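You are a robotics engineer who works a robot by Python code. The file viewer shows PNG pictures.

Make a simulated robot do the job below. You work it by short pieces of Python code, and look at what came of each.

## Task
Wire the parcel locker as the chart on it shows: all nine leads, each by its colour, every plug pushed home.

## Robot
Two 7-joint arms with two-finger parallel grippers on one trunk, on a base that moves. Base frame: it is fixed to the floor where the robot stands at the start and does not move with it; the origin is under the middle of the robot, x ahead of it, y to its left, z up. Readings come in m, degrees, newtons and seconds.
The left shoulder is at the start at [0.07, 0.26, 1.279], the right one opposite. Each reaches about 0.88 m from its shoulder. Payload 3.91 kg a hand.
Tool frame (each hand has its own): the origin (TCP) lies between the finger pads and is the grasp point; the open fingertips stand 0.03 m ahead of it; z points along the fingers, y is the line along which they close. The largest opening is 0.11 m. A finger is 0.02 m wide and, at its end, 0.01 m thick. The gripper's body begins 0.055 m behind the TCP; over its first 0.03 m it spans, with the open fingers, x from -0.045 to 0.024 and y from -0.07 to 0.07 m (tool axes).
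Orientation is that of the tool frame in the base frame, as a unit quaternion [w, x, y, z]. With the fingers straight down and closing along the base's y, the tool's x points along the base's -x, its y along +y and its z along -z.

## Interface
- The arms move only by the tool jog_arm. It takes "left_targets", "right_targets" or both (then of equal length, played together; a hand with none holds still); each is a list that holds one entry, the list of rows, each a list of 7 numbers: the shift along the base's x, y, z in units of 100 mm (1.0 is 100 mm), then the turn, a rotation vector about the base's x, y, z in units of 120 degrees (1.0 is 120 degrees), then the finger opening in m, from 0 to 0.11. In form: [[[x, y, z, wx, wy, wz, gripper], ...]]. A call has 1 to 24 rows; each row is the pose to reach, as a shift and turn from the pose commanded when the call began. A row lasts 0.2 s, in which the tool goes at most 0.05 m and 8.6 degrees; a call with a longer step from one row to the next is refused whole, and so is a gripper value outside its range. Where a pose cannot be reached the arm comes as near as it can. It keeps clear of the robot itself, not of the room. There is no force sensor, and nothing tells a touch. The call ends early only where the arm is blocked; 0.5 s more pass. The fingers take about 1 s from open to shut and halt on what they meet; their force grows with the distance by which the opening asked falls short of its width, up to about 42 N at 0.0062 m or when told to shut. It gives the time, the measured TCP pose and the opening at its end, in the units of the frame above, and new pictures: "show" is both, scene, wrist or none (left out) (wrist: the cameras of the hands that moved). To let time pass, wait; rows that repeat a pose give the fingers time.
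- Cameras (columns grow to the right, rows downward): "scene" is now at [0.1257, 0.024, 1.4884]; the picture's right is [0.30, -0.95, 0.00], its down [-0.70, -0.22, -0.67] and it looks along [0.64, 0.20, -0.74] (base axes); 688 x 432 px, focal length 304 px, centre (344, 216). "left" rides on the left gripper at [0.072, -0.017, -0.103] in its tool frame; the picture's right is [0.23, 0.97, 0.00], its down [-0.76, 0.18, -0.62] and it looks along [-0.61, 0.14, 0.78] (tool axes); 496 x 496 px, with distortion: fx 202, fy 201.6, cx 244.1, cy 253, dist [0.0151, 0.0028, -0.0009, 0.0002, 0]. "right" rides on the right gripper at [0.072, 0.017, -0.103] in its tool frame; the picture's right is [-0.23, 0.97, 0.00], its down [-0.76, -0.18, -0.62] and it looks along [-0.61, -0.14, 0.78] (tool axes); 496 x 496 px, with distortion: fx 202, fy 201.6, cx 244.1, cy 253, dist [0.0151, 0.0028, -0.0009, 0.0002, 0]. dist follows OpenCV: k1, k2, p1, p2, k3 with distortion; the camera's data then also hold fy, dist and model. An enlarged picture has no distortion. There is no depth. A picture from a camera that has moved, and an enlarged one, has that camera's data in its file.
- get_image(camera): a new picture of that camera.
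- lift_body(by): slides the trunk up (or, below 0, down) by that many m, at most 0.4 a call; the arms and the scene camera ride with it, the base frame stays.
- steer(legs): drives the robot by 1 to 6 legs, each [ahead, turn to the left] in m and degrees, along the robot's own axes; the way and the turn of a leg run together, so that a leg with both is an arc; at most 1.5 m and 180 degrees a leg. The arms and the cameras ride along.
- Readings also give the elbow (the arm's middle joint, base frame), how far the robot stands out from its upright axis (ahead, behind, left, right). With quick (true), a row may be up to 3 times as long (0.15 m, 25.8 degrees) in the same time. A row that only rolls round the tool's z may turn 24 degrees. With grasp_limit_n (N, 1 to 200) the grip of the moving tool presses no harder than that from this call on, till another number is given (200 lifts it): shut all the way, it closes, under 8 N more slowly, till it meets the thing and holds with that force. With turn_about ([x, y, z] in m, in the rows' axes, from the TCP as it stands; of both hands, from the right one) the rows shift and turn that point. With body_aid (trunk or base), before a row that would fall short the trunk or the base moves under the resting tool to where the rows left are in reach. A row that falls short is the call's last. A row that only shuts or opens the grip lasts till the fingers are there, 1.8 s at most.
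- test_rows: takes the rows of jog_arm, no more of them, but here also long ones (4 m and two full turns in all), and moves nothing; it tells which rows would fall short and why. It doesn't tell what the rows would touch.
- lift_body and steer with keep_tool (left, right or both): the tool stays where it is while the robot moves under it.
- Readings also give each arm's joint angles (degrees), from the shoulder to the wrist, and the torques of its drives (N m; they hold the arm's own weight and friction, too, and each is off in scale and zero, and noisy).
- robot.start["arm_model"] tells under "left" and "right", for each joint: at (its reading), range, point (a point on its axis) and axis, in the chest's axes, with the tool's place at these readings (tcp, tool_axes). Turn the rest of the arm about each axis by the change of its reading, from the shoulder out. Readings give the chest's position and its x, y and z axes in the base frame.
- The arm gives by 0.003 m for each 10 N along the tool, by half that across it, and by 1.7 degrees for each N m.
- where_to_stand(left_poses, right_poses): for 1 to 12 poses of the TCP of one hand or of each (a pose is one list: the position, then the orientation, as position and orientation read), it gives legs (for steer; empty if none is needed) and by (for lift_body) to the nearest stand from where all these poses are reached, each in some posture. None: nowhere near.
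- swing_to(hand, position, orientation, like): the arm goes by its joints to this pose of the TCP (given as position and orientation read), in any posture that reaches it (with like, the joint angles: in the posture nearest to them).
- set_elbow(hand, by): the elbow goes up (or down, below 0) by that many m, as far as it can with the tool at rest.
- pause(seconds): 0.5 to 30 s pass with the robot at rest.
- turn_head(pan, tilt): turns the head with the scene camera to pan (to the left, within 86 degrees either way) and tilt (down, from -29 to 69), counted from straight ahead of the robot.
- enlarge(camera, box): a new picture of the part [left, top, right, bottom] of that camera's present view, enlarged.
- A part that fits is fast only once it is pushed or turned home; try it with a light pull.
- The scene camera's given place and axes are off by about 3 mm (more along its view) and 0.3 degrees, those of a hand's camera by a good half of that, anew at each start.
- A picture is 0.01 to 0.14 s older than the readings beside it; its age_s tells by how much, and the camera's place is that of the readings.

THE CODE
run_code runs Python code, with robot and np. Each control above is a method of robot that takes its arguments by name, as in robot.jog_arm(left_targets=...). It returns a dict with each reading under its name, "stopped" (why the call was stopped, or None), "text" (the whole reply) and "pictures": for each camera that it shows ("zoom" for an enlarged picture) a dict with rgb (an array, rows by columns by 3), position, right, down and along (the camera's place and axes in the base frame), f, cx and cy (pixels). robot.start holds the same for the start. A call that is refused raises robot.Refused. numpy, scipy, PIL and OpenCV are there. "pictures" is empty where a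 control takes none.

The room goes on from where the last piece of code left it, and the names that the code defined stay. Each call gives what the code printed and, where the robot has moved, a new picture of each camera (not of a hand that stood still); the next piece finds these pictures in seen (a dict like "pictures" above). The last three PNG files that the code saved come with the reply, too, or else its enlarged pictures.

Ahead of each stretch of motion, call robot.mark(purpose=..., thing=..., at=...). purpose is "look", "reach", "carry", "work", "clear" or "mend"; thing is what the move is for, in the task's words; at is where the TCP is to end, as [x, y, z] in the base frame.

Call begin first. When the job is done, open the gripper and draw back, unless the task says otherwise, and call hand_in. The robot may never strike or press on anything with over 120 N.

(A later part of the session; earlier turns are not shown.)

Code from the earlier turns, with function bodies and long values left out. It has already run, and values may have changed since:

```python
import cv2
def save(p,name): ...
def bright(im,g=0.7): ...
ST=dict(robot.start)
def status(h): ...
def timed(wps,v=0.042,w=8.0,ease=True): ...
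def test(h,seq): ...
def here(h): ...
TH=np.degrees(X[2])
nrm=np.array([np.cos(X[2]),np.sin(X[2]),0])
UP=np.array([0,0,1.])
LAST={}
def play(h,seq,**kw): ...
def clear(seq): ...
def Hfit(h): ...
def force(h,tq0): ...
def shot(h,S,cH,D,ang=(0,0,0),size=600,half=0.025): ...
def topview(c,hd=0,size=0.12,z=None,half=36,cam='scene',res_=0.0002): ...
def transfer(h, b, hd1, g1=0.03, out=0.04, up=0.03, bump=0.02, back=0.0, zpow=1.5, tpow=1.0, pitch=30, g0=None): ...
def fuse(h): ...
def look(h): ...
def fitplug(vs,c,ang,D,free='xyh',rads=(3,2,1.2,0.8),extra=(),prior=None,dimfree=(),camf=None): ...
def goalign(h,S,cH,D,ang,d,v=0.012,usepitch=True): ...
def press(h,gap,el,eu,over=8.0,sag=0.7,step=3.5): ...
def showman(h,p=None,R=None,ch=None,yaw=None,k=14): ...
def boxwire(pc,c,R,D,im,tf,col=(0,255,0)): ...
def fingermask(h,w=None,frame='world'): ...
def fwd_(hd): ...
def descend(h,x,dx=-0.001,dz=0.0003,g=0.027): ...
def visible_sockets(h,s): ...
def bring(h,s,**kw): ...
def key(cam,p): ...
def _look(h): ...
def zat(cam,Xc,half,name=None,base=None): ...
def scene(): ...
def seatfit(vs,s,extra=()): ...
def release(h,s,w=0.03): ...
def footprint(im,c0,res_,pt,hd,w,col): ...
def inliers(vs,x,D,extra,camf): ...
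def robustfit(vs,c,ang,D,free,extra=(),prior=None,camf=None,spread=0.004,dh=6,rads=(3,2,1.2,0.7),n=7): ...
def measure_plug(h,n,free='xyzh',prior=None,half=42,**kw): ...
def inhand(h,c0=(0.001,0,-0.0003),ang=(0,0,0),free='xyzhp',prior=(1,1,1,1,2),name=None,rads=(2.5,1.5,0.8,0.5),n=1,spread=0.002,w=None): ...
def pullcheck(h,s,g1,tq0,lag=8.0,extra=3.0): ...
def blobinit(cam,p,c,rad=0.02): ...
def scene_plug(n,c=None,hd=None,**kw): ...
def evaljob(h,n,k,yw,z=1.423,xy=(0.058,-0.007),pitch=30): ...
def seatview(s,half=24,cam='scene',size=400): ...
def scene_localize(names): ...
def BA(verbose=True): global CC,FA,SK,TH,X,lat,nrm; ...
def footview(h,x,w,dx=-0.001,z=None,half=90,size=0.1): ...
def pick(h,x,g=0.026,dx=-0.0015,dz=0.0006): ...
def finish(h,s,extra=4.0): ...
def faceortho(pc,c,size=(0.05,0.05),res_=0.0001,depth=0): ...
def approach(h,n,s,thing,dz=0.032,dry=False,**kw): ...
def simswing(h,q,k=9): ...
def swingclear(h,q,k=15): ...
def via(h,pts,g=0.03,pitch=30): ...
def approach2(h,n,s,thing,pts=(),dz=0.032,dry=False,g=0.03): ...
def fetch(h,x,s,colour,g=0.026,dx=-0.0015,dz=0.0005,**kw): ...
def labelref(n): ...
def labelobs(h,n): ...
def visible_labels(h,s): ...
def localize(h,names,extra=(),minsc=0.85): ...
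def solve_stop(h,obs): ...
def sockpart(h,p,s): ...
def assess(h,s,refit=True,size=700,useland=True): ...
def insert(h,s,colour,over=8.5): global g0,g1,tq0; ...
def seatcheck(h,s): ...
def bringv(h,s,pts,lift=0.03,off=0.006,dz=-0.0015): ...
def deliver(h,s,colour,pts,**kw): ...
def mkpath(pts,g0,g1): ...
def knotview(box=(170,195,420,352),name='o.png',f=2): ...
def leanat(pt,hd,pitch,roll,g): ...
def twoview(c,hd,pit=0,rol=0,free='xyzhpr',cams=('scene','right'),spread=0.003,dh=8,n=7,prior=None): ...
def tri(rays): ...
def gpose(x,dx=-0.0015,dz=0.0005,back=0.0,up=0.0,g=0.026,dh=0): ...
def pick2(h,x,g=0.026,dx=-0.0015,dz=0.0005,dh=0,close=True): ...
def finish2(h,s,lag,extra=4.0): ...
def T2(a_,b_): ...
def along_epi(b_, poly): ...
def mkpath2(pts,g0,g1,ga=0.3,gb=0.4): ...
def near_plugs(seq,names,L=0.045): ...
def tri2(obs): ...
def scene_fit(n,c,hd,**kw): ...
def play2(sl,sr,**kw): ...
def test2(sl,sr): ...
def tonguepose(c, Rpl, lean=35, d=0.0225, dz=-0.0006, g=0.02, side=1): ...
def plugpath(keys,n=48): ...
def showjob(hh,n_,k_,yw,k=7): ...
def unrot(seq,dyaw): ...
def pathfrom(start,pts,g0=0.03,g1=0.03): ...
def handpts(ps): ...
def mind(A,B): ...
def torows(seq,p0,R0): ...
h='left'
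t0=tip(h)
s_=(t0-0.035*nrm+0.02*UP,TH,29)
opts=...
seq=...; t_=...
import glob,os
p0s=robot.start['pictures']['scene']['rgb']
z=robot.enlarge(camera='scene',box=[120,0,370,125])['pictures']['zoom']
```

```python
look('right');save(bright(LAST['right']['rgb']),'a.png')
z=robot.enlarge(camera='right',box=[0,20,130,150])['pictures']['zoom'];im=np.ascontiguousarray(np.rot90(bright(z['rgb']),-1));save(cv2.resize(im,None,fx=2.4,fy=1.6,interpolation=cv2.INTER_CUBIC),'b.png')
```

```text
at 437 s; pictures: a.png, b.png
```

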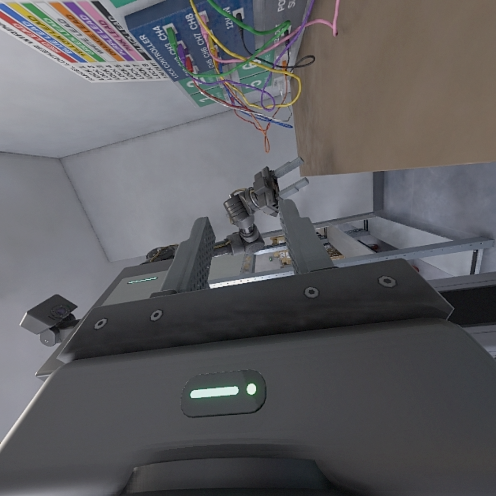

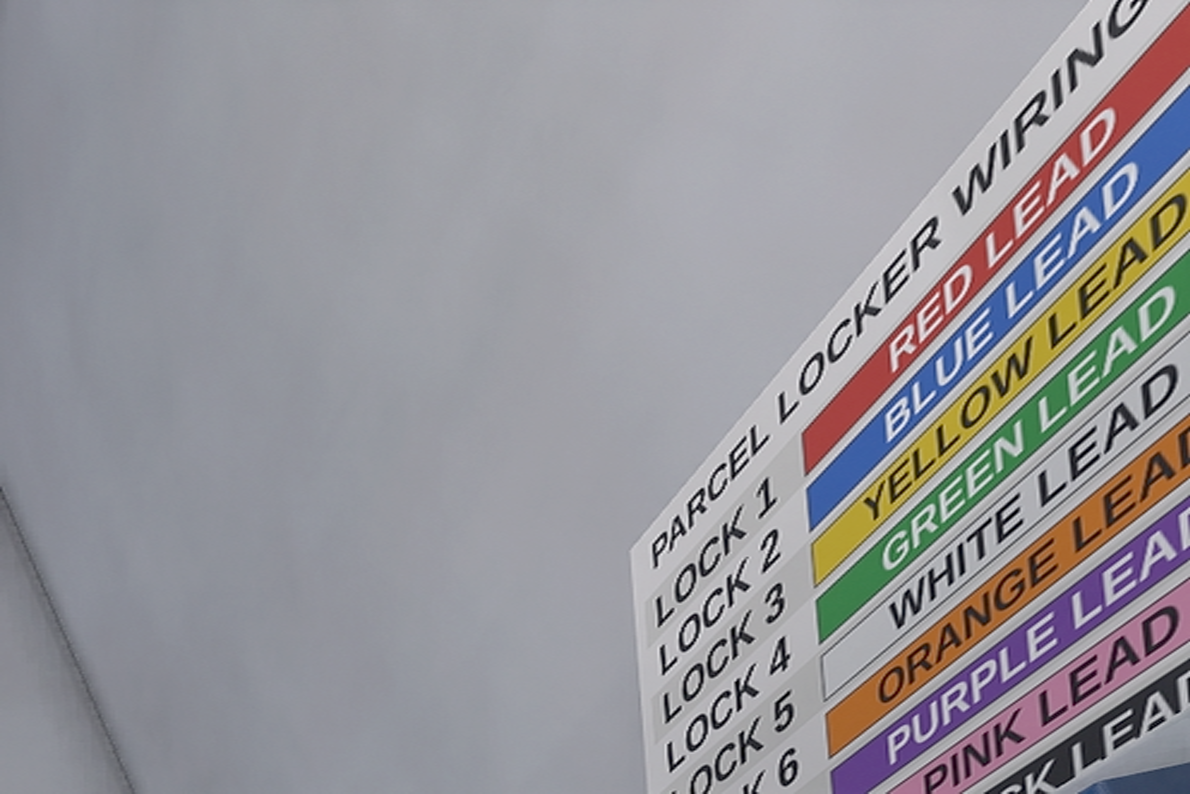

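Request:
hand_in()

```text
Handed in.
```

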